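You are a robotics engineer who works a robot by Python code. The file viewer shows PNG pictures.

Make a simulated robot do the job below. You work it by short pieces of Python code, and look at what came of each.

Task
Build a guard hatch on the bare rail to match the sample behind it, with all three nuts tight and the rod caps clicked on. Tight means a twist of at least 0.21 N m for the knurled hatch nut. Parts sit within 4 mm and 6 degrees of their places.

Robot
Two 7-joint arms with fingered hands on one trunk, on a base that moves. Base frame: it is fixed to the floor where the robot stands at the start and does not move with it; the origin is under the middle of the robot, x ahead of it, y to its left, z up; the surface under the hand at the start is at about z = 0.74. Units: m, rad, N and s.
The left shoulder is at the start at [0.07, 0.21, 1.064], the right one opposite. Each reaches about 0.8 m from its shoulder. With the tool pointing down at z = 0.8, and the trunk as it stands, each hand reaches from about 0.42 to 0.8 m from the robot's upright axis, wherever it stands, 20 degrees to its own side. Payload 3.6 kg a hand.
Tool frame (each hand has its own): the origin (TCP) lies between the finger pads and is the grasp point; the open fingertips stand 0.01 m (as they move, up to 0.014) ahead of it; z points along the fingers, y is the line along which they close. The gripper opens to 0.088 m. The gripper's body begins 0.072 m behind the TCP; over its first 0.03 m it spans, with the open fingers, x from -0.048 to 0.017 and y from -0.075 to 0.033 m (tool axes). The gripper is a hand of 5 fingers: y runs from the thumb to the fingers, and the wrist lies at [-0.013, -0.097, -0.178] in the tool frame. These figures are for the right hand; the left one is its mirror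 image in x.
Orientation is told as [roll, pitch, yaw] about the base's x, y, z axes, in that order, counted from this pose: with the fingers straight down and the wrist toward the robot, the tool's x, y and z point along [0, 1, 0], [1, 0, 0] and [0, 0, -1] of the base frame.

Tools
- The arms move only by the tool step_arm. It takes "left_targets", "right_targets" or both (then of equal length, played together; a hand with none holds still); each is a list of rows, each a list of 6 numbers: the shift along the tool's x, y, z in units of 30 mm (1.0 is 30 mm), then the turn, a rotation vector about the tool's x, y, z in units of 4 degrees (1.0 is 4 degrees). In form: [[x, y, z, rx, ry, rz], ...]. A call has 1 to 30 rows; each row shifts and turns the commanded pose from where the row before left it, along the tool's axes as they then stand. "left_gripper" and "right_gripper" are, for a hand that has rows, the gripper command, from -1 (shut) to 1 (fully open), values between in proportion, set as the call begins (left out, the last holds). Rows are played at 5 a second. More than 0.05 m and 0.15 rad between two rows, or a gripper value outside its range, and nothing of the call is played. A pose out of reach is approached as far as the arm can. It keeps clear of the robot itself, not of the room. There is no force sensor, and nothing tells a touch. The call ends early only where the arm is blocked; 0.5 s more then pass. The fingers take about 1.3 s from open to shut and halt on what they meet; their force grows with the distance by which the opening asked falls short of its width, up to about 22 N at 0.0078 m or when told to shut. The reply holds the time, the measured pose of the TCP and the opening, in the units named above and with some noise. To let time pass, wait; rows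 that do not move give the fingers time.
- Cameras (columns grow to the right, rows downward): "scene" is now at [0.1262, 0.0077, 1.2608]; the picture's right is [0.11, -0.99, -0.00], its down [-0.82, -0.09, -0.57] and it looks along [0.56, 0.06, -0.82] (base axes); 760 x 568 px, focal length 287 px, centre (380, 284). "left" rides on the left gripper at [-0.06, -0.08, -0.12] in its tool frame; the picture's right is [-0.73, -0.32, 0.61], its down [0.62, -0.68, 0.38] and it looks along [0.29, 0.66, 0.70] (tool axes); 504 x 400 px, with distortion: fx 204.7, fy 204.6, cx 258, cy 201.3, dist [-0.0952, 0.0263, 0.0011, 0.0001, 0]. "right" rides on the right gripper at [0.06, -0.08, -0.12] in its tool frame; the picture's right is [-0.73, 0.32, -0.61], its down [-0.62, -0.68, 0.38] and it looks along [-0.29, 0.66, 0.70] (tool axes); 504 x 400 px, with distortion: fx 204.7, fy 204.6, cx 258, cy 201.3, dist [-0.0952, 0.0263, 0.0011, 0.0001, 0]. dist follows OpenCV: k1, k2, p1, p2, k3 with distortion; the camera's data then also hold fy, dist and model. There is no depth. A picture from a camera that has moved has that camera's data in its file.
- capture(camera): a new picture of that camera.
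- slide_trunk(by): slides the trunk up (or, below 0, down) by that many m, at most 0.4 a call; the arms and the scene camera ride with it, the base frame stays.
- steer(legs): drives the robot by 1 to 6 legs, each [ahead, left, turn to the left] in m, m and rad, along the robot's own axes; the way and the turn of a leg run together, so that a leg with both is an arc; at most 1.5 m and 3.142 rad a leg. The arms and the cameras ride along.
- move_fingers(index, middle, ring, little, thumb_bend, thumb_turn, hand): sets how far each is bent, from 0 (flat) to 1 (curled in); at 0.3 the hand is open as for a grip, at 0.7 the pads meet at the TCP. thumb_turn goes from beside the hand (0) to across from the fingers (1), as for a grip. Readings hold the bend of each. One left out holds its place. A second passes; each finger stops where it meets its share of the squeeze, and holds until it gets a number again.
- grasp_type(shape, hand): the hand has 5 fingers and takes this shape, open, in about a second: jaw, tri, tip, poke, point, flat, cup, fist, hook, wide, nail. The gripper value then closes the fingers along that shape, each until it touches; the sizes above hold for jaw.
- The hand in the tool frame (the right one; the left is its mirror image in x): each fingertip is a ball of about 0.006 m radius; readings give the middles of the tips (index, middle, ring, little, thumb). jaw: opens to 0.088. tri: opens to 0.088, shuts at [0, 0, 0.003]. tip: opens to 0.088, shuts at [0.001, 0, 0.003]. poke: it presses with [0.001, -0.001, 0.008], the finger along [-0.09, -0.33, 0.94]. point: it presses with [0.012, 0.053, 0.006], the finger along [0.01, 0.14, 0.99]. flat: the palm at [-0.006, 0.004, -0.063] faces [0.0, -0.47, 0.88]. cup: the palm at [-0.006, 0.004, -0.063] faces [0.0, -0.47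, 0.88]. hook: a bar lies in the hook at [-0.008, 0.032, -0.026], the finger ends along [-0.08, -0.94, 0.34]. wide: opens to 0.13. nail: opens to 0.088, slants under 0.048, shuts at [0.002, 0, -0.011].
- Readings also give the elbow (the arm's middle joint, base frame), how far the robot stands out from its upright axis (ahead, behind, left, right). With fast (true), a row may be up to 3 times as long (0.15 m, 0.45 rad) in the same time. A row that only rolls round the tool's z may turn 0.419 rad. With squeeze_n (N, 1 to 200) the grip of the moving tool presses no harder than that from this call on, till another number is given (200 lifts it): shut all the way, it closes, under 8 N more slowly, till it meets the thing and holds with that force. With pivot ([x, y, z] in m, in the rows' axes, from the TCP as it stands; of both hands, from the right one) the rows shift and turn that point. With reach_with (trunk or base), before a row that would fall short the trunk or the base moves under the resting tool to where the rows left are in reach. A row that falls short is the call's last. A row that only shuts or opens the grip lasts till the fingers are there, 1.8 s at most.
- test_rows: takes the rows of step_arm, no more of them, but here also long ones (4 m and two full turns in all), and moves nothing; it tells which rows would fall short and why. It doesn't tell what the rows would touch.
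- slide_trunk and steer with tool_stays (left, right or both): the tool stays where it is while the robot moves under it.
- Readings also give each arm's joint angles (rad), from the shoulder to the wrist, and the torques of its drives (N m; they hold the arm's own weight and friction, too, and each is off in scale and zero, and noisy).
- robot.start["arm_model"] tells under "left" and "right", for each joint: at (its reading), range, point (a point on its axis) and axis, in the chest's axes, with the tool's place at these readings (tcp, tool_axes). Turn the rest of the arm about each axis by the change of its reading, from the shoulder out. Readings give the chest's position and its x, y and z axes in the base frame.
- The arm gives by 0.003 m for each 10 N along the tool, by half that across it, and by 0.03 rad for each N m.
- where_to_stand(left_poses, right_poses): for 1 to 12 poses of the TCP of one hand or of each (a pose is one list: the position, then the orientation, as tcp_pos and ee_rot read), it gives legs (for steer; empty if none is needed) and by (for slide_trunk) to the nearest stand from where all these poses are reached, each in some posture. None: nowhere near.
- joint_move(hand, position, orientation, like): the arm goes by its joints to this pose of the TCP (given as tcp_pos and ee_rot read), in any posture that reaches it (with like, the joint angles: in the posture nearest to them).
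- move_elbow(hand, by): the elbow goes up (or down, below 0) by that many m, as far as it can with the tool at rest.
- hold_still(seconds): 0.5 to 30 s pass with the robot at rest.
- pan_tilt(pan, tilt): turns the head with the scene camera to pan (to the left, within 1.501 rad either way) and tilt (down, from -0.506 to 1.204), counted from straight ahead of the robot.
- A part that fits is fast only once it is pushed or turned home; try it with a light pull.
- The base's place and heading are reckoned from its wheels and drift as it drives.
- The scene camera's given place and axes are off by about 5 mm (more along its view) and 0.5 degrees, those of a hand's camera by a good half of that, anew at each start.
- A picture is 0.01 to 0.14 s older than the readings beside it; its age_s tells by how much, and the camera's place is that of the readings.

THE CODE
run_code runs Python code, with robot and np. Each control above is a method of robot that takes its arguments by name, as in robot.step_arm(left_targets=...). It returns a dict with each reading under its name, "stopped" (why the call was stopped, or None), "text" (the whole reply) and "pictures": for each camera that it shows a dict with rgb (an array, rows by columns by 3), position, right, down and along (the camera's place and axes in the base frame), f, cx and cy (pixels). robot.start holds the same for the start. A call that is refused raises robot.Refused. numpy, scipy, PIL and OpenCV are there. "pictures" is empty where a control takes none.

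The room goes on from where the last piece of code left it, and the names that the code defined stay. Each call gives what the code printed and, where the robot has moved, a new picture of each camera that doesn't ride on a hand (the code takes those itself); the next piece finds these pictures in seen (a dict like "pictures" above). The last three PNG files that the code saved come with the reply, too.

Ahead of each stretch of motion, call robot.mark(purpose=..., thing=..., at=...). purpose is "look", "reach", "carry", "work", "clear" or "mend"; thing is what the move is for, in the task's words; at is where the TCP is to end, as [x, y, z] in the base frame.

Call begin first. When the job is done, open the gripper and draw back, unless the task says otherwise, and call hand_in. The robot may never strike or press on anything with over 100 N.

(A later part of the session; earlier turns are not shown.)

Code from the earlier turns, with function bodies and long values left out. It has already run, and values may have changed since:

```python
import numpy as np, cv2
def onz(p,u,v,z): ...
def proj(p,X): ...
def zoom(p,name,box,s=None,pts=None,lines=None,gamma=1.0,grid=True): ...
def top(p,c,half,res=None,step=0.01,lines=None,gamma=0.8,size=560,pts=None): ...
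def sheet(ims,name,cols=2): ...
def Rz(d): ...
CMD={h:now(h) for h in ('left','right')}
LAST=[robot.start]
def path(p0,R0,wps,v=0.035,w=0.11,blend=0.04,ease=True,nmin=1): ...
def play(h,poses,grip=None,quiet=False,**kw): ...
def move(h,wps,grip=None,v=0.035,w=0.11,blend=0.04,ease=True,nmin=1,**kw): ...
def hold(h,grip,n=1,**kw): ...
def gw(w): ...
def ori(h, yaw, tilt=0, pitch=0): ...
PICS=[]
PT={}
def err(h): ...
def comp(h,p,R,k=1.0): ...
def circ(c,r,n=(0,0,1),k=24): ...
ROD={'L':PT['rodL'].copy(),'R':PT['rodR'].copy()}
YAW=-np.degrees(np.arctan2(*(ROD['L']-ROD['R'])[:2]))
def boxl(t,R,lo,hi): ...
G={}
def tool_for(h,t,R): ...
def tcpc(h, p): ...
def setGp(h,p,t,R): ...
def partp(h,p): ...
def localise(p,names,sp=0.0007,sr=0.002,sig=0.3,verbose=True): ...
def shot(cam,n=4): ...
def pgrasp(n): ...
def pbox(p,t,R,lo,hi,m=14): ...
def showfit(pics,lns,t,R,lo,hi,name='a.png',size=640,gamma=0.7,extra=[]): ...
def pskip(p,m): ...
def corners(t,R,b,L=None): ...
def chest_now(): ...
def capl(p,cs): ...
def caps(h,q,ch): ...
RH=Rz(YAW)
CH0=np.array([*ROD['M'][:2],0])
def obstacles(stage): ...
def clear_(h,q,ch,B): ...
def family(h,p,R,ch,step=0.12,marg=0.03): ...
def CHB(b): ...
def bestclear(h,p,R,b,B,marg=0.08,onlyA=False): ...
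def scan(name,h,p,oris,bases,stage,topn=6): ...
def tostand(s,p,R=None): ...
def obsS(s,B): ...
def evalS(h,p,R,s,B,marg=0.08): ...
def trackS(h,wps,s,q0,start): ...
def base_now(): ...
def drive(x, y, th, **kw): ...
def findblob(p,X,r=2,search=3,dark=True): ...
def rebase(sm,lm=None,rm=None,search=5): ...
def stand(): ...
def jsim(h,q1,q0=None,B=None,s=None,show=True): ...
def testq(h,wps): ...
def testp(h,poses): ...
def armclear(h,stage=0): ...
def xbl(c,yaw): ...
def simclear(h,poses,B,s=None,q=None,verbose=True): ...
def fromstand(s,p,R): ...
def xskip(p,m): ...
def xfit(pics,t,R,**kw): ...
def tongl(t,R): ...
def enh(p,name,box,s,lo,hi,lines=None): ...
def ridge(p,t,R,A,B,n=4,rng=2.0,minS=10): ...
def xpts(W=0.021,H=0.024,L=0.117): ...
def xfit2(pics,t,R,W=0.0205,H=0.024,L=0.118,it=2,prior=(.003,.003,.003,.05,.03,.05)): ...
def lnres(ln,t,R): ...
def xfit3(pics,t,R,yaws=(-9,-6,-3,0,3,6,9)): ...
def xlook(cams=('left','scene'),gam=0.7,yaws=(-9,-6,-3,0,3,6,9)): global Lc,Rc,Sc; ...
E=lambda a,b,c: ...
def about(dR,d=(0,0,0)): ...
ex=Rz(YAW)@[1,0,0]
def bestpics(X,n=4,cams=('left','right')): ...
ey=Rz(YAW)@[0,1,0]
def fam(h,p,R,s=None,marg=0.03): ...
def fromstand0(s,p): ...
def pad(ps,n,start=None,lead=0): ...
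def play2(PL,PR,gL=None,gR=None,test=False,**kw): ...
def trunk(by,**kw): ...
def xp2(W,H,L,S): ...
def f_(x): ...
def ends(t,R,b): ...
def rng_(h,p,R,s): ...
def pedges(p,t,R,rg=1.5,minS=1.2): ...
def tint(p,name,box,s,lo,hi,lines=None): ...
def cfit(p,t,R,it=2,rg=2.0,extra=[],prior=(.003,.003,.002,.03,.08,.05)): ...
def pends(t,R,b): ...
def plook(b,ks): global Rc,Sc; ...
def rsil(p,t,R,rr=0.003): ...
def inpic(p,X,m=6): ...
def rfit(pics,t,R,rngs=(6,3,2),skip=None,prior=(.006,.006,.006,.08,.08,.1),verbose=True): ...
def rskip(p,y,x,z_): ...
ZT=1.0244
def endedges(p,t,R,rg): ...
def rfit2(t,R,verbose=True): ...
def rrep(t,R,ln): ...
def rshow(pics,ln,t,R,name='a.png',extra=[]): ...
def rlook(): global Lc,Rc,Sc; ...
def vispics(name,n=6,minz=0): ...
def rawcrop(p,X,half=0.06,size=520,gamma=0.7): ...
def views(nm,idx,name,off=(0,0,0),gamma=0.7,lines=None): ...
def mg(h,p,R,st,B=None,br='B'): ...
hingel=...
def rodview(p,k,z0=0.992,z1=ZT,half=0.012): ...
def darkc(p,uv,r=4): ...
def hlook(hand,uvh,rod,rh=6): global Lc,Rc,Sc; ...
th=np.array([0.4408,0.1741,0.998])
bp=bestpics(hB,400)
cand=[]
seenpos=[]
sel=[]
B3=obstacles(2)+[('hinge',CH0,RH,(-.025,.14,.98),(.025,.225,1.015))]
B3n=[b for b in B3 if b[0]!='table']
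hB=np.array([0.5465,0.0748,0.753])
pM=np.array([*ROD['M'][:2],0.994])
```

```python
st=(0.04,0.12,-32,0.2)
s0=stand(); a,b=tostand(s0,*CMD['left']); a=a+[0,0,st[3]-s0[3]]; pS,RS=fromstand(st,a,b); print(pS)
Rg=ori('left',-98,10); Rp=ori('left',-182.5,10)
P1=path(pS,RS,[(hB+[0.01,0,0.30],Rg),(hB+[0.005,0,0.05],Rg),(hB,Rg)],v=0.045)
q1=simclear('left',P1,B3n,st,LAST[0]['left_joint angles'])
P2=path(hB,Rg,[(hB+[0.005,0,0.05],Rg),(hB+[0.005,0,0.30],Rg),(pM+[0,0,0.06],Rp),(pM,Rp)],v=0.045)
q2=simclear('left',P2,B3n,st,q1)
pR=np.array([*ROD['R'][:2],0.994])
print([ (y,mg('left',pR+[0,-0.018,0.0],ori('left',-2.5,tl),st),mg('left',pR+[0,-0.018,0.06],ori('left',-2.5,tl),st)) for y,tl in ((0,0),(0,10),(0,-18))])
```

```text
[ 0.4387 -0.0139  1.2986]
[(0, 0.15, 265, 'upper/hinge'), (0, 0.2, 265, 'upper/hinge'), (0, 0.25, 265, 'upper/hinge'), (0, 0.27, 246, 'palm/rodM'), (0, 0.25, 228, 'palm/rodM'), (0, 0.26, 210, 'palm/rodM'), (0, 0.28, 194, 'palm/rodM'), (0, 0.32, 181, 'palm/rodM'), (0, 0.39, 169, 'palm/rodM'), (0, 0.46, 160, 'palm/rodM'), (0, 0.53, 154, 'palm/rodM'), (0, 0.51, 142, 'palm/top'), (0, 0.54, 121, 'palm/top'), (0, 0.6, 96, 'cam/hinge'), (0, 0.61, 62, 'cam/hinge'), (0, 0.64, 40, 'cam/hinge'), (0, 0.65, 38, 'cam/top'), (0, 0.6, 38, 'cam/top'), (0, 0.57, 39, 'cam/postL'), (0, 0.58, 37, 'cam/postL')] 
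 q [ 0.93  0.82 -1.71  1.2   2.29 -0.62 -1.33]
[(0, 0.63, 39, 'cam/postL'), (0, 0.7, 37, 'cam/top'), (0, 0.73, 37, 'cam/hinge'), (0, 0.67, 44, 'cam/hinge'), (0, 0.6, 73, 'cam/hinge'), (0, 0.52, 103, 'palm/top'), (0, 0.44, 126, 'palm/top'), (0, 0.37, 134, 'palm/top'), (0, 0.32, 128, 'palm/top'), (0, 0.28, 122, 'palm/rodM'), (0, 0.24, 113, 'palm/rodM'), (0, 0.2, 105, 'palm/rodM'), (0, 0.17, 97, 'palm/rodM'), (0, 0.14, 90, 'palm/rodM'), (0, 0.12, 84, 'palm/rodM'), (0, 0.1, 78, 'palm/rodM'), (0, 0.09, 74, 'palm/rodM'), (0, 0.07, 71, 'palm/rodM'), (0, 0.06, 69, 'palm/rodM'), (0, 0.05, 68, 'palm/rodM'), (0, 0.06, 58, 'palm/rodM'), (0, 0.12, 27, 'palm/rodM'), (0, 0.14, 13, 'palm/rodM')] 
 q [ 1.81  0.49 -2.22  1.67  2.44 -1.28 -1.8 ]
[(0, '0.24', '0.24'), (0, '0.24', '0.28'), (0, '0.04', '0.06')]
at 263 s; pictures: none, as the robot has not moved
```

```python
print([ (j['range']) for j in robot.start['arm_model']['left']['joints']] if 'joints' in robot.start['arm_model']['left'] else robot.start['arm_model']['left'])
for st in [(0.04,0.12,-32,0.2),(0.04,0.12,-32,0.24),(0.06,0.12,-32,0.22),(0.06,0.10,-32,0.22),(0.06,0.09,-35,0.22),(0.04,0.08,-32,0.22),(0.07,0.12,-40,0.22)]:
    print(st)
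    for tl in (4,8):
        print('  tilt',tl,'pick',mg('left',hB,ori('left',-98,tl),st,B3n),'place',mg('left',pM,ori('left',-182.5,tl),st),mg('left',pM+[0,0,0.06],ori('left',-182.5,tl),st),end=' |')
    print('\n  latch',mg('left',np.array([0.3056,0.044,0.753]),ori('left',-30,0),st,B3n),mg('left',pR+[0,-0.018,0.0],ori('left',-2.5,0),st),mg('left',pR+[0,-0.018,0.06],ori('left',-2.5,0),st),'nutA',[mg('left',np.array([0.6643,-0.0011,0.753]),ori('left',y,0),st,B3n) for y in (-60,-75)],'nutC',[mg('left',np.array([0.3181,-0.0798,0.753]),ori('left',y,0),st,B3n) for y in (-30,-60)])
```

```text
{'at': [-0.44838, 2.55761, 0.93794, 1.29975, 2.05338, -1.36066, 0.53791], 'range': [[-1.15192, 2.96706], [-0.40143, 2.56563], [-2.56563, 2.56563], [0.03491, 2.51327], [-2.86234, 2.86234], [-1.41372, 1.41372], [-3.00197, 3.00197]], 'point': [[0.0676, 0.1425, 0.0003], [0.0676, 0.2104, 0.0003], [0.1007, 0.2612, 0.0695], [0.1991, 0.36, 0.2354], [0.2776, 0.3341, 0.2872], [0.4351, 0.235, 0.355], [0.4684, 0.235, 0.3112]], 'axis': [[0.0, -1.0, 0.0001], [0.9022, -0.0001, -0.4314], [-0.3599, -0.5515, -0.7526], [0.5867, 0.4934, -0.6421], [-0.7953, 0.5005, -0.3421], [-0.4074, -0.8591, -0.3097], [-0.6049, -0.0002, 0.7963]], 'slides': [False, False, False, False, False, False, False], 'tcp': [0.5327, 0.2224, 0.1776], 'tool_axes': [[-0.0006, 1.0, -0.0002], [1.0, 0.0006, 0.0039], [0.0039, -0.0002, -1.0]]}
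(0.04, 0.12, -32, 0.2)
  tilt 4 pick 0.88/23 place 0.25 0.19 |  tilt 8 pick 0.83/32 place 0.21 0.16 |
  latch 0.50/70 0.24 0.24 nutA ['0.90/18', '0.73/19'] nutC ['0.33/59', '0.47/54']
(0.04, 0.12, -32, 0.24)
  tilt 4 pick 0.89/23 place 0.28 0.22 |  tilt 8 pick 0.82/30 place 0.23 0.20 |
  latch 0.53/70 0.22 0.24 nutA ['0.63/21', '0.24/-9'] nutC ['0.37/59', '0.57/54']
(0.06, 0.12, -32, 0.22)
  tilt 4 pick 0.93/23 place 0.28 0.25 |  tilt 8 pick 0.87/32 place 0.27 0.21 |
  latch 0.51/70 0.18 0.21 nutA ['0.92/21', '0.77/32'] nutC ['0.34/59', '0.50/54']
(0.06, 0.1, -32, 0.22)
  tilt 4 pick 0.92/23 place 0.29 0.24 |  tilt 8 pick 0.87/32 place 0.27 0.22 |
  latch 0.52/70 0.21 0.25 nutA ['0.97/20', '0.82/25'] nutC ['0.35/59', '0.53/54']
(0.06, 0.09, -35, 0.22)
  tilt 4 pick 0.96/23 place 0.30 0.23 |  tilt 8 pick 0.89/32 place 0.27 0.22 |
  latch 0.50/70 0.20 0.25 nutA ['1.05/23', '0.92/30'] nutC ['0.37/59', '0.54/54']
(0.04, 0.08, -32, 0.22)
  tilt 4 pick 0.88/22 place 0.23 0.20 |  tilt 8 pick 0.83/31 place 0.23 0.17 |
  latch 0.51/70 0.21 0.25 nutA ['0.89/19', '0.71/13'] nutC ['0.40/59', '0.56/54']
(0.07, 0.12, -40, 0.22)
  tilt 4 pick 1.02/23 place 0.33 0.25 |  tilt 8 pick 0.96/32 place 0.28 0.24 |
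  latch 0.49/70 0.18 0.23 nutA ['1.11/44', '1.02/41'] nutC ['0.33/59', '0.52/54']
at 263 s; pictures: none, as the robot has not moved
```

```python
robot.mark(purpose='reach',thing='blue handle',at=[0.5465,0.0748,0.753])
r=trunk(0.242)
r=drive(0.05,0.105,-35)
r=robot.pan_tilt(pan=0.35,tilt=1.0); LAST[0]=r
print(stand())
```

```text
t 267.0 None chest z 1.2821
left [0.4527 0.1834 1.3183] [18.11  0.07 -2.32]
right [ 0.419  -0.3629  1.3079] [ 8.14  0.04 -4.99]
t 269.2 stop None base [  0.0479   0.1063 -35.628 ] stands out [0.473, 0.267, 0.377, 0.568]
left [ 0.44   -0.049   1.3187] [ 18.04   0.07 -32.68]
right [ 0.1356 -0.5034  1.3085] [  8.23   0.05 -35.49]
(np.float64(0.047852250325974836), np.float64(0.10625517683439713), np.float64(-35.628002144691116), 0.21920000000000006)
at 271 s; pictures: scene
```

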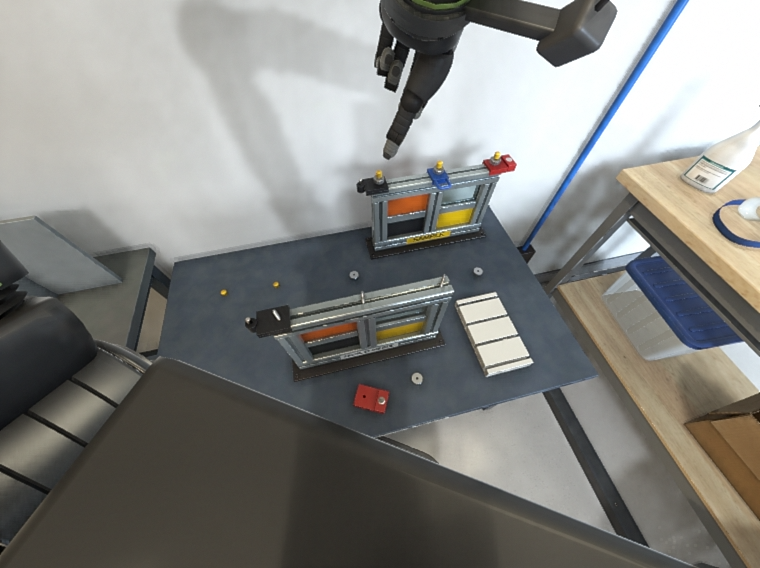

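```python
print({k:np.round(v,4).tolist() for k,v in PT.items()})
Sc=shot('scene',8); Lc=shot('left',6)
zoom(Sc,'s.png',(200,140,560,430),4,gamma=0.8,pts=np.array([PT[k] for k in ['nutA','nutB','nutC','red','scrL','scrR','cap1','cap2']]))
zoom(Lc,'l.png',(0,0,504,400),2,gamma=0.8,pts=np.array([PT[k] for k in ['nutA','nutB','nutC','red','blue','scrL','scrR','cap1','cap2']]))
```

```text
{'nutA': [0.6643, -0.0011, 0.7566], 'blue': [0.5462, 0.0748, 0.7578], 'black': [0.7326, 0.1553, 0.7578], 'pin': [0.7809, 0.1586, 0.7755], 'nutB': [0.5705, -0.3709, 0.7567], 'post3': [0.6512, -0.2864, 0.9016], 'post2': [0.4104, 0.3947, 0.9017], 'rodL': [0.441, 0.1735, 1.0242], 'rodR': [0.4272, -0.1452, 1.0245], 'scrL': [0.408, 0.2052, 0.7523], 'scrR': [0.3916, -0.1733, 0.7521], 'rodLb': [0.4409, 0.1737, 0.7976], 'rodRb': [0.4276, -0.1451, 0.7976], 'cap1': [0.6987, 0.2322, 0.7535], 'cap2': [0.7137, 0.3833, 0.7535], 'scrL2': [0.4765, 0.2024, 0.7522], 'tFL': [0.8836, 0.5425, 0.7416], 'tNL': [0.2501, 0.5696, 0.7415], 'cap3': [0.3006, 0.4069, 0.7535], 'post1': [0.3349, 0.4931, 0.9016], 'scrR2': [0.4604, -0.1761, 0.7521], 'nutC': [0.3181, -0.0798, 0.7567], 'rodM': [0.4341, 0.0142, 1.0244], 'red': [0.3126, 0.056, 0.7573]}
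at 271 s; pictures: s.png, l.png
```

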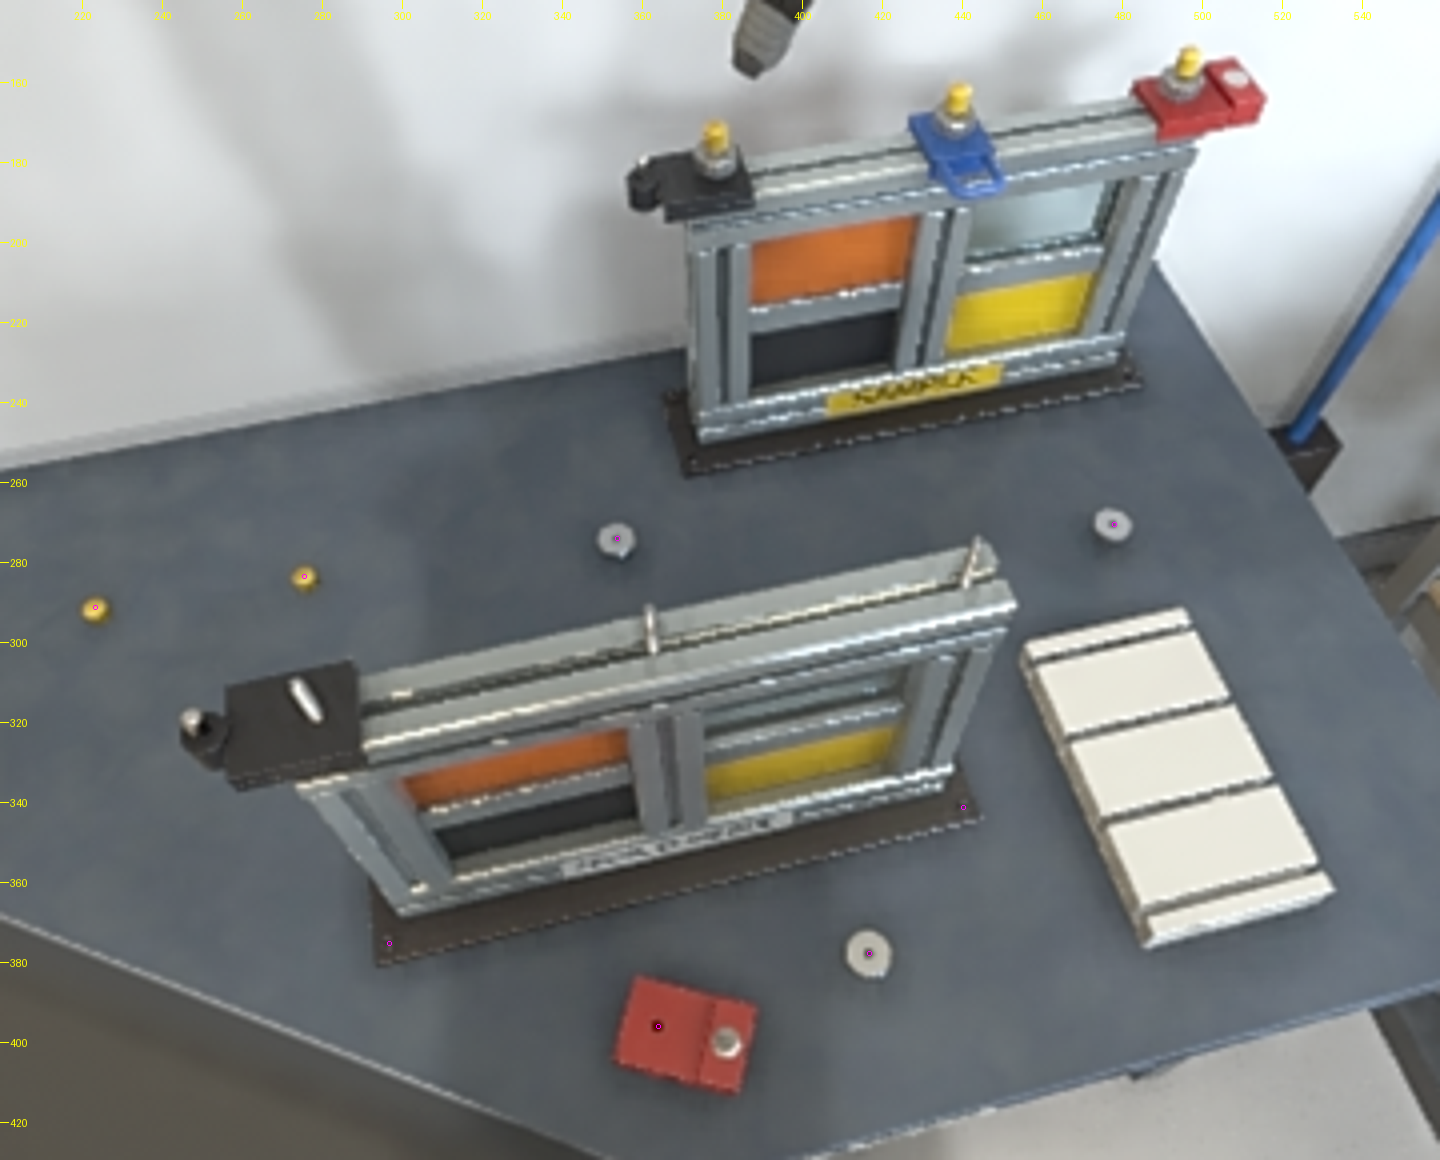

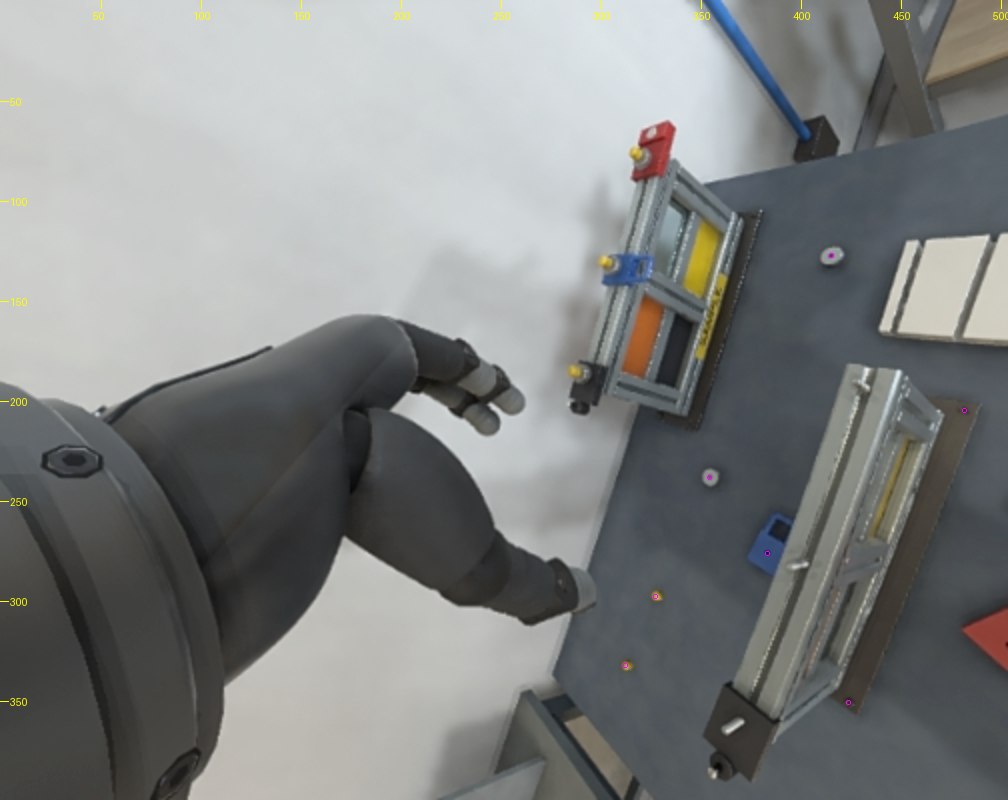

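```python
SM=['nutA','nutB','nutC','red','scrL','scrR']; LM=['nutA','nutB','blue','scrL','scrR','nutC','red']
pics=rebase(SM,['nutA','nutB','blue','scrL','scrR'],search=3)
h='left'
Rg=ori('left',-98,7)
e0=np.array([-0.006,0.003,0.001])
P1=path(*CMD[h],[(hB+[0.012,0,0.30],Rg),(hB+[0.006,0,0.06],Rg)],v=0.045,blend=0.08)
simclear(h,P1,B3n); print(len(P1),testp(h,P1))
```

```text
odo corr [-0.1  0. ] -0.0 [('nutA', 0.1), ('nutB', 0.3), ('nutC', 0.0), ('red', 0.0), ('scrL', 70.8), ('scrR', 2.3), ('nutA', 0.1), ('nutB', 0.5), ('blue', 0.1), ('scrL', 1.3), ('scrR', 0.4)]
base [  0.0477   0.1063 -35.6299]
[(0, 0.14, 269, 'upper/hinge'), (0, 0.2, 269, 'upper/hinge'), (0, 0.24, 269, 'upper/hinge'), (0, 0.2, 257, 'palm/rodM'), (0, 0.18, 235, 'palm/rodM'), (0, 0.18, 215, 'palm/rodM'), (0, 0.2, 196, 'palm/rodM'), (0, 0.25, 180, 'palm/rodM'), (0, 0.31, 167, 'palm/rodM'), (0, 0.4, 157, 'palm/rodM'), (0, 0.5, 146, 'palm/top'), (0, 0.53, 125, 'palm/top'), (0, 0.53, 104, 'palm/top'), (0, 0.54, 69, 'cam/hinge'), (0, 0.57, 39, 'cam/hinge'), (0, 0.62, 32, 'cam/hinge'), (0, 0.62, 31, 'cam/top'), (0, 0.61, 31, 'cam/top')] 
 q [ 1.04  1.05 -1.84  1.48  2.25 -0.49 -1.25]
18 every row is in reach
at 271 s; pictures: scene, c.png
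```

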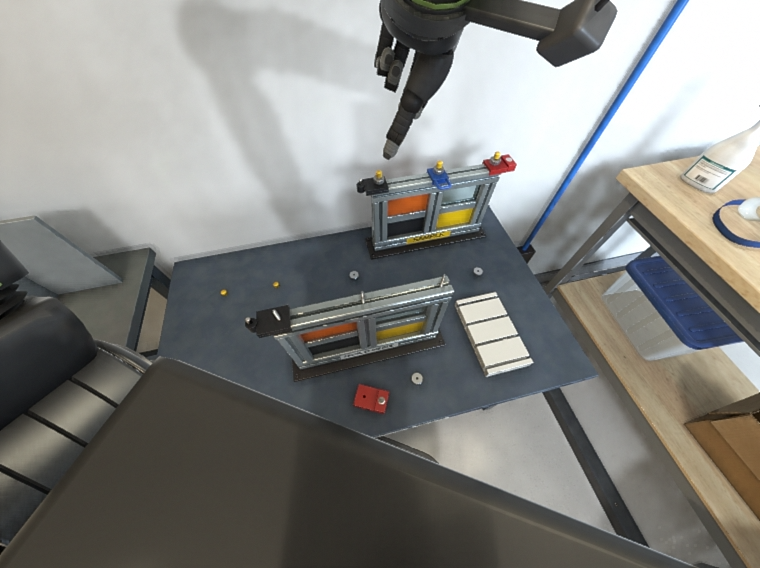

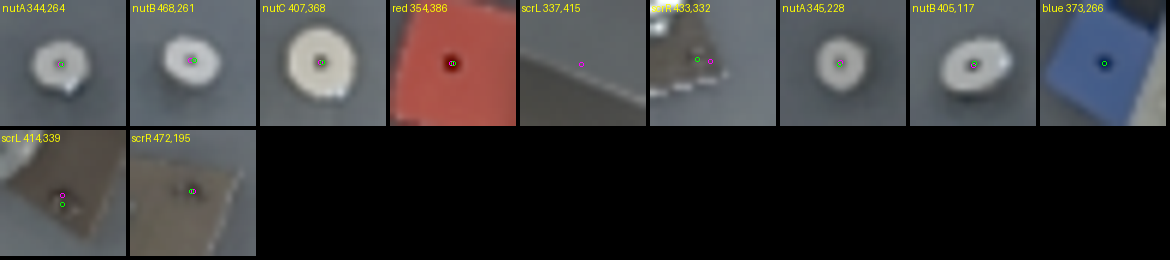

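```python
SM=['nutA','nutB','nutC','red']
robot.mark(purpose='reach',thing='blue handle',at=[0.5465,0.0748,0.753])
r=robot.grasp_type(shape='tip',hand='left'); LAST[0]=r; print(r['left_fingertips'],r['left_width'],r['left_bend'])
P1=path(*CMD[h],[(hB+[0.016,0,0.30],Rg),(hB+[0.008,-0.003,0.05],Rg)],v=0.045,blend=0.08)
r=play(h,P1,gw(0.058))
print(r['left_fingertips']); armclear(h,2)
Lc=localise(shot('left',8),LM)
zoom(Lc,'l.png',(150,100,400,330),4,gamma=0.7)
```

```text
[[-0.0005, 0.049, 0.0023], [0.0072, -0.0029, -0.0358], [0.021, -0.0061, -0.047], [0.0308, -0.0072, -0.0516], [0.0003, -0.0496, 0.001]] 0.0813 [0.32, 0.9, 0.95, 0.96, 0.33, 0.98]
left t=276.6 stop: None p [0.5476 0.0759 0.8039] err mm [-6.9  4.1  0.9] rot err deg [-0.15  0.22  0.04] w 0.0583 bend [0.44, 0.93, 0.95, 0.96, 0.42, 1.0]
    q [1.108, 1.03, -1.957, 1.485, 2.377, -0.44, -1.339] tau [9.48, 3.5, 4.28, -0.31, 0.17, 0.0, 0.11] elbow [0.5007, 0.3536, 1.1897] chest z 1.282
[[-0.0001, 0.0345, 0.0028], [0.0071, -0.0032, -0.039], [0.021, -0.0061, -0.047], [0.0308, -0.0072, -0.0516], [0.0003, -0.0362, 0.0015]]
left arm clearance 27 mm cam/top
at 277 s; pictures: scene, l.png
```

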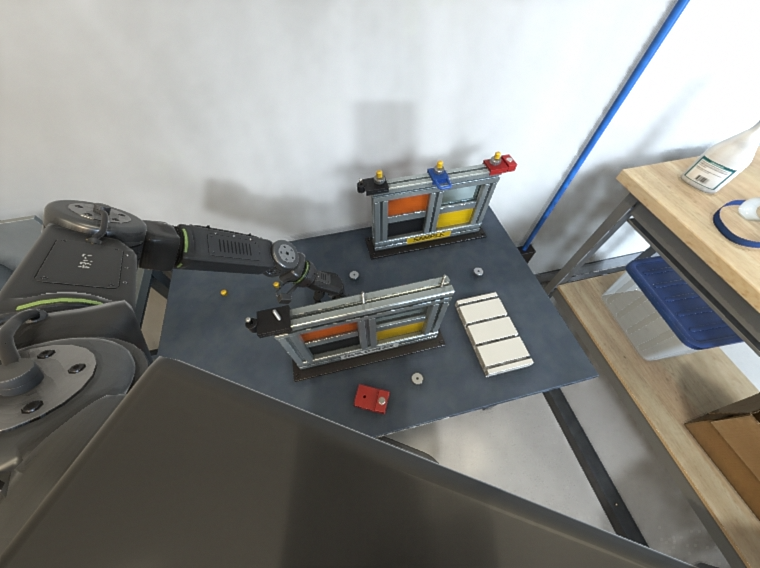

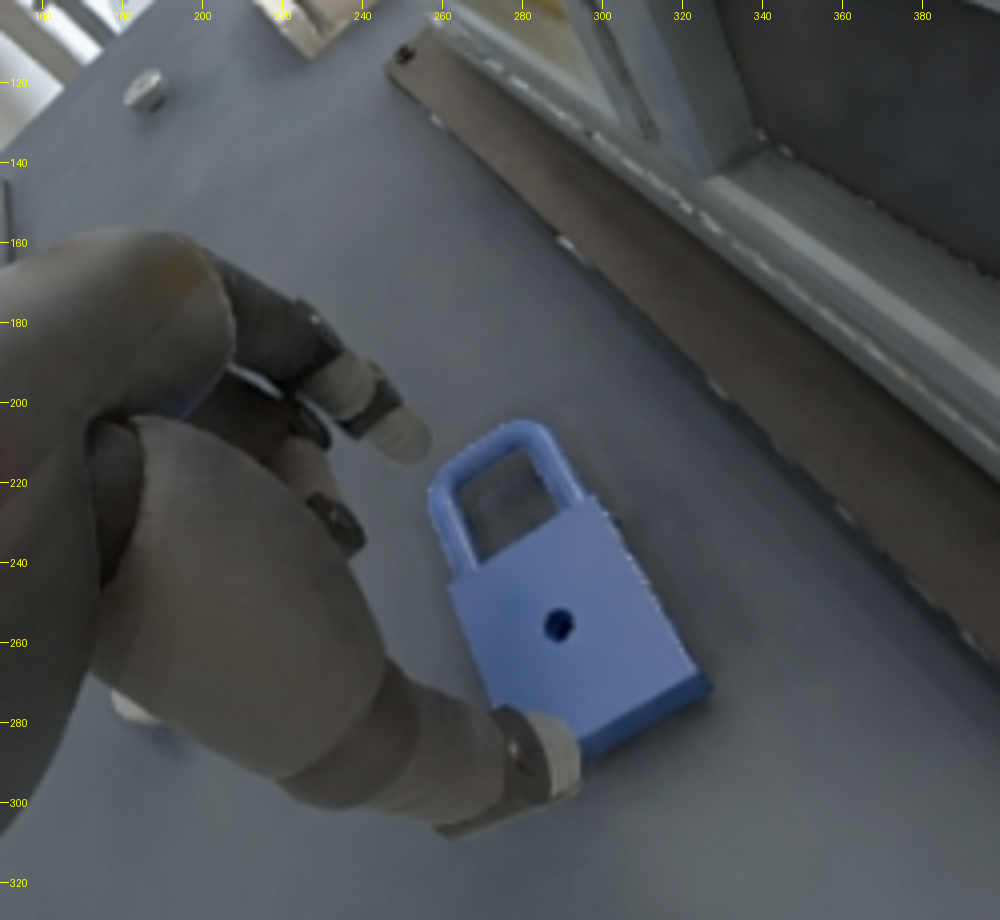

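```python
print(onz(Lc,*darkc(Lc,(289,255.5),5),0.7573))
tH=onz(Lc,*darkc(Lc,(289,255.5),5),0.7573)
def handl(t,R): 
    o=boxl(t,R,(-.024,-.022,-.016),(.024,.022,0))+[t+circ(np.zeros(3),0.00375)@R.T]
    o.append(t+np.array([[.024,-.012,-.004],[.051,-.012,-.004],[.051,.012,-.004],[.024,.012,-.004]])@R.T)
    return o
im=top(Lc,tH+[0,-0.015,0],0.06,size=900,lines=handl(tH,Rz(-98))); im.save('t.png')
print(tcpc('left',Lc)[0])
```

```text
[0.5448 0.0752 0.7573]
[0.5476 0.0759 0.8039]
at 277 s; pictures: t.png
```

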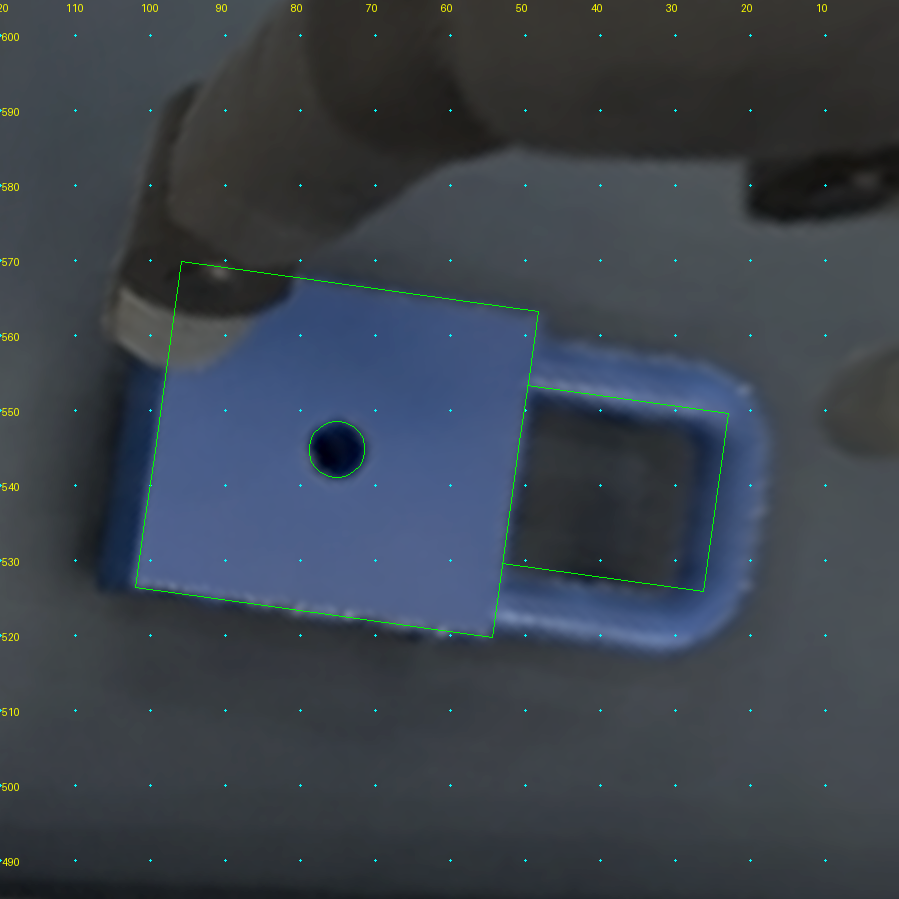

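```python
g=np.array([0.5453,0.0752,0.753])
pc,Rc_=comp(h,g,Rg)
r=move(h,[(pc+[0,0,0.025],Rc_),(pc,Rc_)],v=0.015,blend=0.01)
Lc=localise(shot('left',8),[])
print(tcpc(h,Lc)[0], onz(Lc,*darkc(Lc,proj(Lc,tH)[0],6),0.7573))
zoom(Lc,'l.png',(180,140,360,320),5,gamma=0.7,lines=handl(tH,Rz(-98)))
```

```text
left t=278.0 stop: None p [0.547  0.0753 0.7516] err mm [-5.3  4.2 -0.5] rot err deg [-0.36  0.02  0.04] w 0.0583 bend [0.44, 0.93, 0.95, 0.96, 0.42, 1.0]
    q [0.911, 0.925, -1.817, 1.295, 2.443, -0.454, -1.492] tau [9.31, 4.38, 4.04, -0.46, 0.32, -0.09, 0.04] elbow [0.4929, 0.3374, 1.1492] chest z 1.282
[0.547  0.0753 0.7516] [0.546  0.0772 0.7573]
at 278 s; pictures: scene, l.png
```

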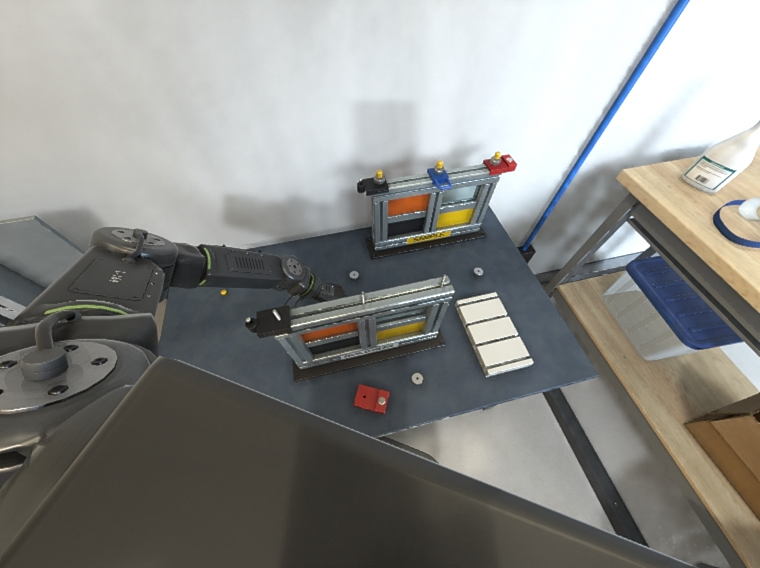

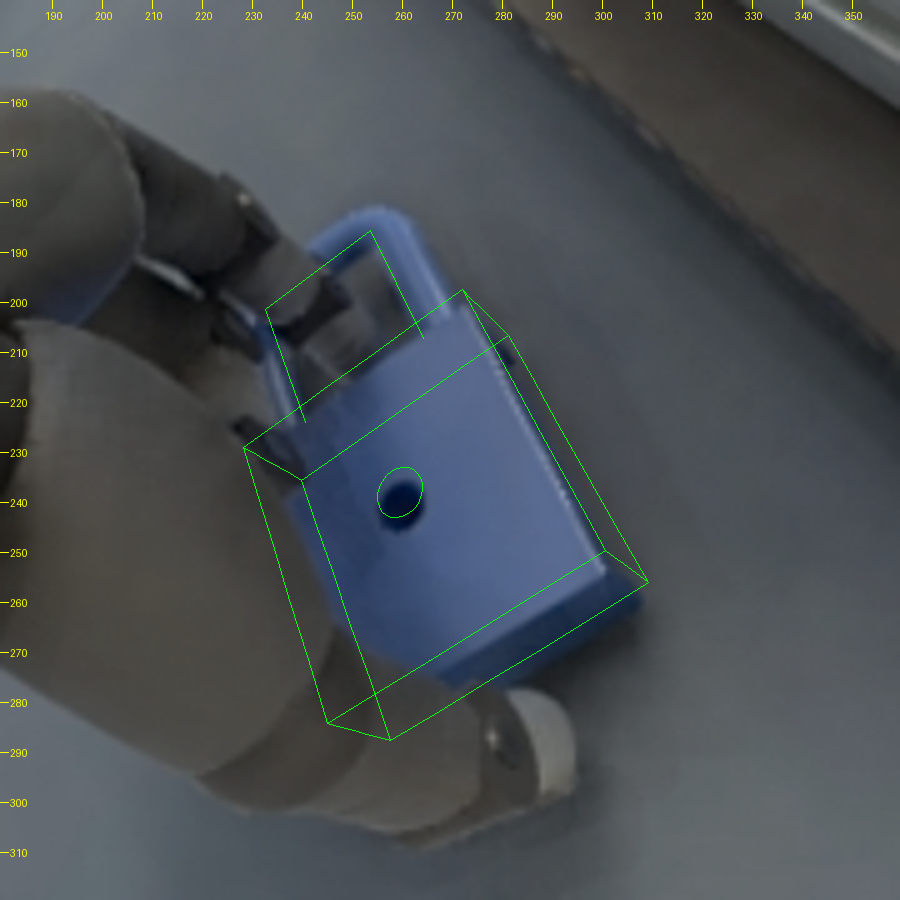

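```python
r=hold(h,-1,1,squeeze_n=12)
print(r['left_fingertips'])
Lc=localise(shot('left',8),[])
tH=onz(Lc,*darkc(Lc,(259.5,240),6),0.7573); print(tH,tcpc(h,Lc)[0])
zoom(Lc,'l.png',(180,140,360,320),5,gamma=0.7,lines=handl(tH,Rz(-98)))
```

```text
left t=279.2 stop: None p [0.5471 0.0754 0.7516] err mm [-5.1  4.3 -0.6] rot err deg [-0.35 -0.05  0.04] w 0.0433 bend [0.51, 0.95, 0.97, 0.98, 0.5, 1.0]
    q [0.911, 0.927, -1.817, 1.297, 2.442, -0.452, -1.492] tau [9.57, 4.51, 4.02, -0.17, 0.29, -0.12, 0.05] elbow [0.4929, 0.3374, 1.1492] chest z 1.282
[[-0.0002, 0.0257, 0.0025], [0.0079, -0.0029, -0.0432], [0.0209, -0.006, -0.0488], [0.0294, -0.0068, -0.0556], [0.0005, -0.0297, 0.002]]
[0.546  0.0786 0.7573] [0.5471 0.0754 0.7516]
at 279 s; pictures: scene, l.png
```

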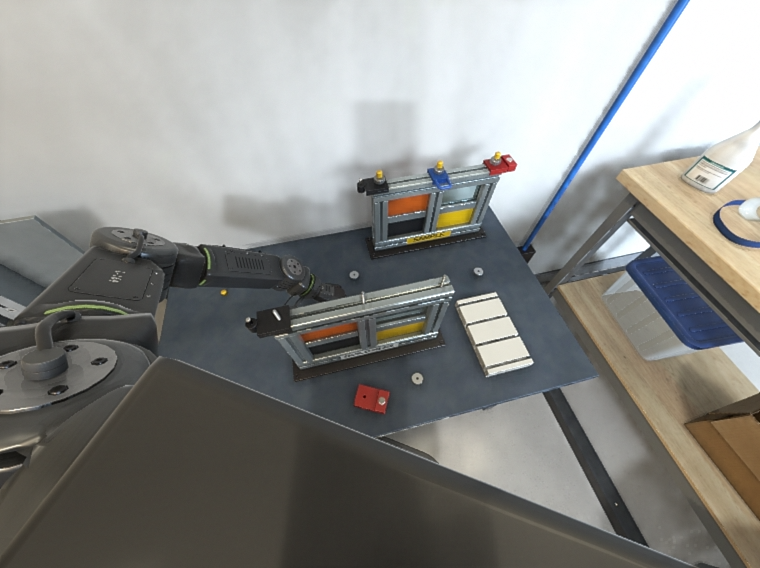

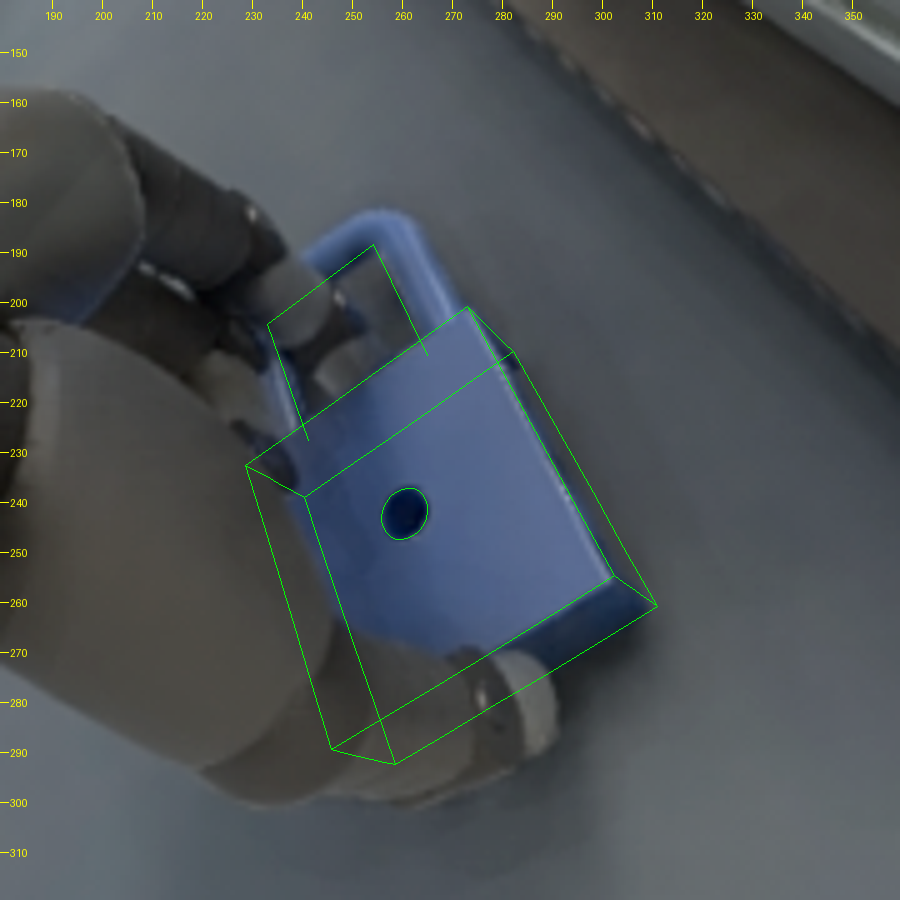

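```python
setGp(h,Lc,tH,Rz(-98)); print(G[h])
rM=np.array([*ROD['M'][:2],0.]); RHm=Rz(YAW-180)
e,E_=err(h)
a0,Ra=tool_for(h,tH,Rz(-98)); a1,Rb=tool_for(h,rM+[0,0,1.043],RHm)
p0=CMD[h][0]
wp=[(p0+[0.004,0,0.04],CMD[h][1]),(p0+[0.008,0,0.305],CMD[h][1]),(a1-e+[0,0,0.014],Rb),(a1-e,Rb)]
P1=path(*CMD[h],wp,v=0.04,blend=0.03)
simclear(h,P1,B3n); print(len(P1),testp(h,P1))
```

```text
(array([-0.0022, -0.003 , -0.0055]), array([[ 0.0003,  0.9932, -0.1167],
       [ 1.    ,  0.0001,  0.0029],
       [ 0.0029, -0.1167, -0.9932]]))
[(0, 0.5, 37, 'cam/postL'), (0, 0.61, 35, 'cam/top'), (0, 0.7, 35, 'cam/top'), (0, 0.7, 37, 'cam/hinge'), (0, 0.71, 54, 'cam/hinge'), (0, 0.68, 84, 'cam/hinge'), (0, 0.59, 113, 'palm/top'), (0, 0.5, 136, 'palm/top'), (0, 0.44, 141, 'palm/top'), (0, 0.4, 135, 'palm/top'), (0, 0.35, 126, 'palm/rodM'), (0, 0.31, 117, 'palm/rodM'), (0, 0.27, 109, 'palm/rodM'), (0, 0.23, 101, 'palm/rodM'), (0, 0.2, 93, 'palm/rodM'), (0, 0.17, 87, 'palm/rodM'), (0, 0.15, 81, 'palm/rodM'), (0, 0.13, 76, 'palm/rodM'), (0, 0.12, 72, 'palm/rodM'), (0, 0.11, 70, 'palm/rodM'), (0, 0.1, 69, 'palm/rodM'), (0, 0.11, 67, 'palm/rodM'), (0, 0.15, 55, 'palm/rodM')] 
 q [ 1.86  0.68 -2.18  1.83  2.39 -1.27 -1.74]
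23 every row is in reach
at 279 s; pictures: scene
```

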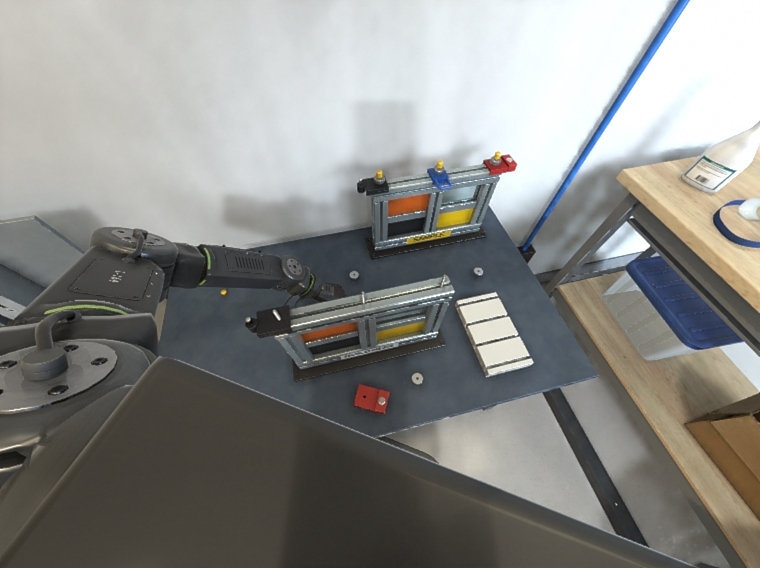

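```python
robot.mark(purpose='carry',thing='blue handle',at=[float(x) for x in tool_for(h,rM+[0,0,0.998],RHm)[0]])
r=play(h,P1[:2])
Lc=localise(shot('left',4),[])
t,R=partp(h,Lc); q0=proj(Lc,t)[0]; q1=np.array(darkc(Lc,q0,6)); print(q0,q1)
if np.linalg.norm(q1-q0)<2.5 and r['left_width']>0.04:
    r=play(h,P1[2:])
    Lc=localise(shot('left',8),[]); t,R=partp(h,Lc)
    Sc=localise(shot('scene',8),SM)
    q=proj(Sc,t)[0]; zoom(Sc,'s.png',(q[0]-50,q[1]-40,q[0]+50,q[1]+50),9,gamma=0.7,lines=handl(t,R))
zoom(Lc,'l.png',(180,140,360,320),5,gamma=0.7,lines=handl(t,R))
```

```text
left t=280.5 stop: None p [0.5499 0.0743 0.8115] err mm [-6.6  3.1  0.3] rot err deg [-0.34  0.05  0.09] w 0.0426 bend [0.51, 1.0, 1.0, 1.0, 0.5, 1.0]
    q [1.096, 1.045, -1.913, 1.506, 2.299, -0.452, -1.274] tau [9.99, 4.19, 4.55, 0.06, 0.26, 0.07, 0.07] elbow [0.4984, 0.3584, 1.1935] chest z 1.282
part [0.5488 0.0775 0.8172] [ -0.1    0.   -97.96]
[260.3833 242.2164] [259.8144 241.8847]
left t=285.2 stop: None p [0.4279 0.0129 1.0388] err mm [-8.3  4.5  1. ] rot err deg [-0.    0.18 -0.09] w 0.0419 bend [0.51, 1.0, 1.0, 1.0, 0.5, 1.0]
    q [1.765, 0.744, -2.044, 1.88, 2.29, -1.314, -1.649] tau [11.57, 0.04, 5.55, -0.83, 0.43, -0.13, 0.07] elbow [0.5356, 0.2536, 1.3172] chest z 1.284
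part [0.431  0.0143 1.0446] [  0.01  -0.18 177.42]
loc scene 4 [-0.1 -0.1  0.1] [-0.03  0.01 -0.04] res [0.1 0.2 0.  0. ]
at 285 s; pictures: scene, s.png, l.png
```

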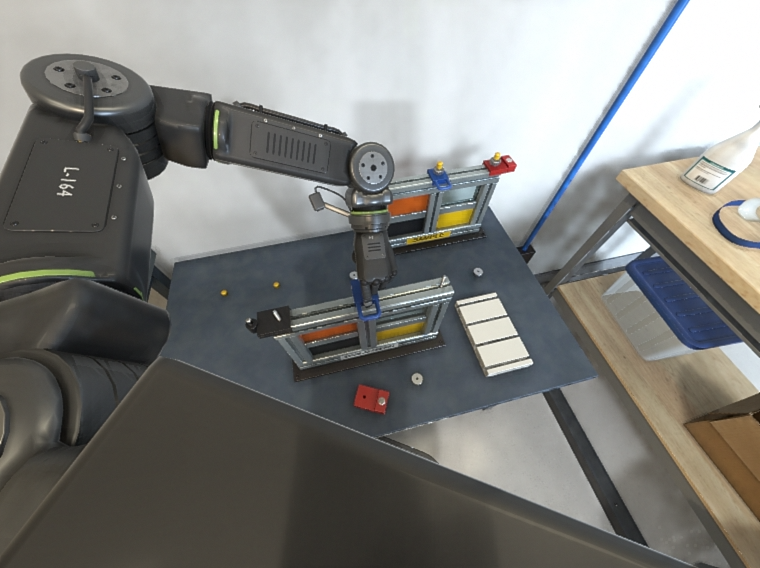

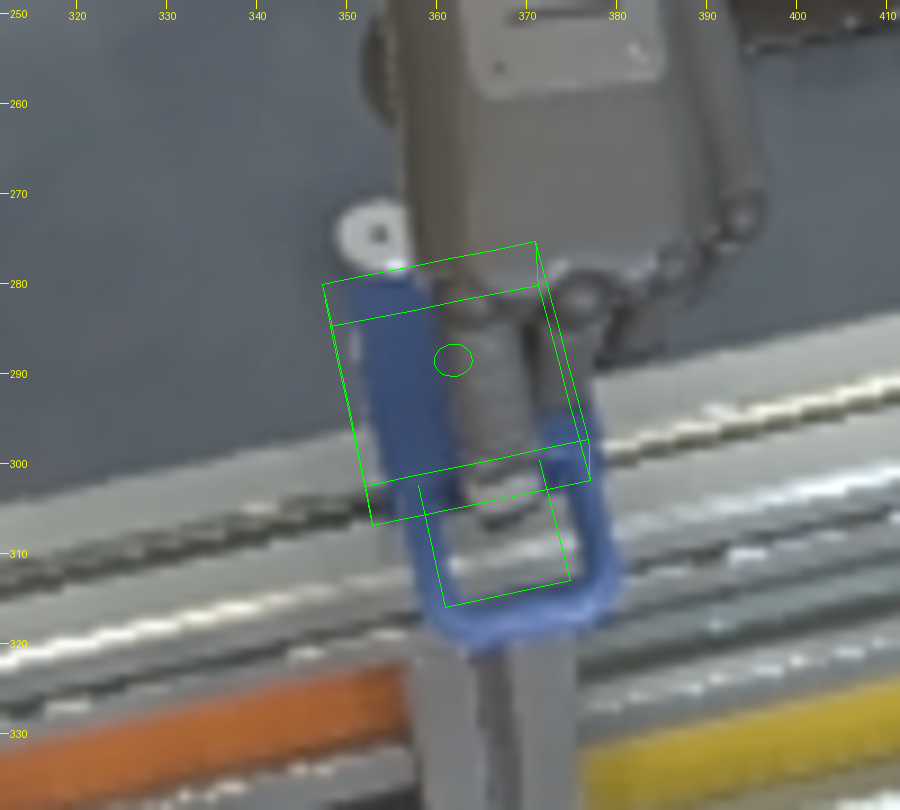

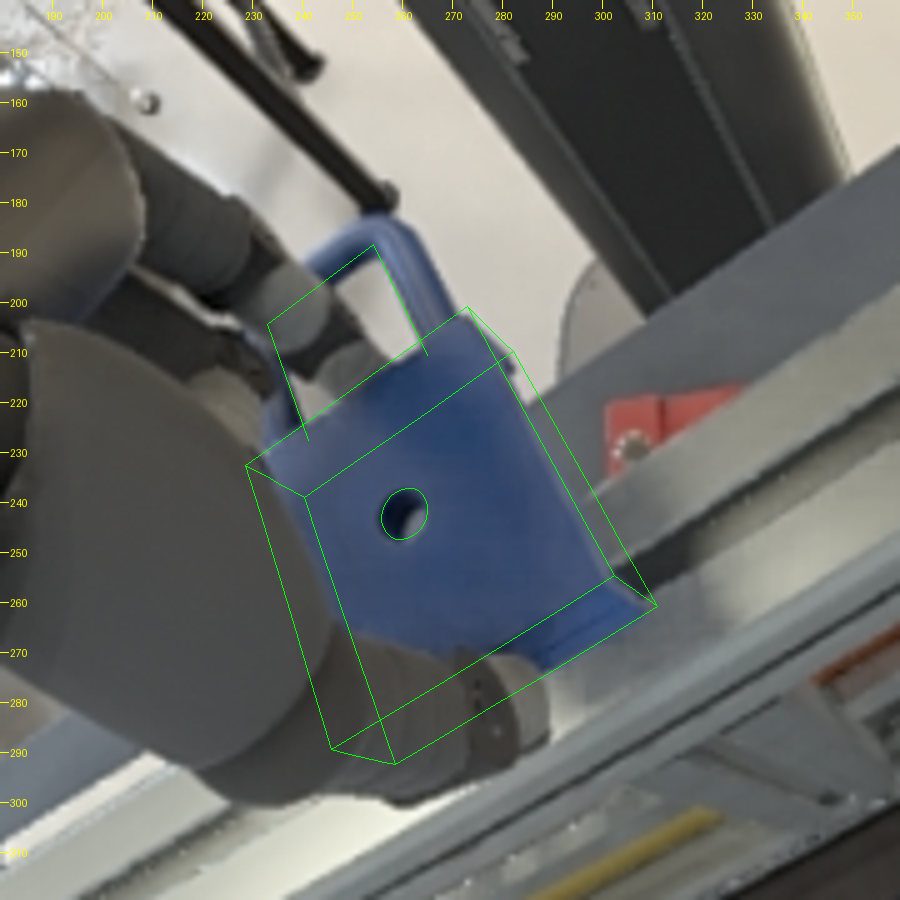

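```python
def railL():
    L=[]
    for a in (-.02,.02):
        for z in (0.95,0.99):
            L.append(np.array([rM+ex*a+ey*b+[0,0,z] for b in np.linspace(-.18,.18,25)]))
    return L
print(ex,ey)
ln=railL()+hingel(th,Rz(YAW+90))+[np.array([[*ROD[k][:2],z] for z in (0.99,ZT)]) for k in 'LMR']
zoom(Lc,'l.png',(200,60,504,400),3,gamma=0.7,lines=ln,pts=np.array([PT[k] for k in ['nutA','nutB','nutC','red','scrL','scrR','scrL2','scrR2']]))
zoom(Sc,'s.png',(240,260,470,350),6,gamma=0.7,lines=ln)
```

```text
[ 0.9991 -0.0434  0.    ] [0.0434 0.9991 0.    ]
at 285 s; pictures: l.png, s.png
```

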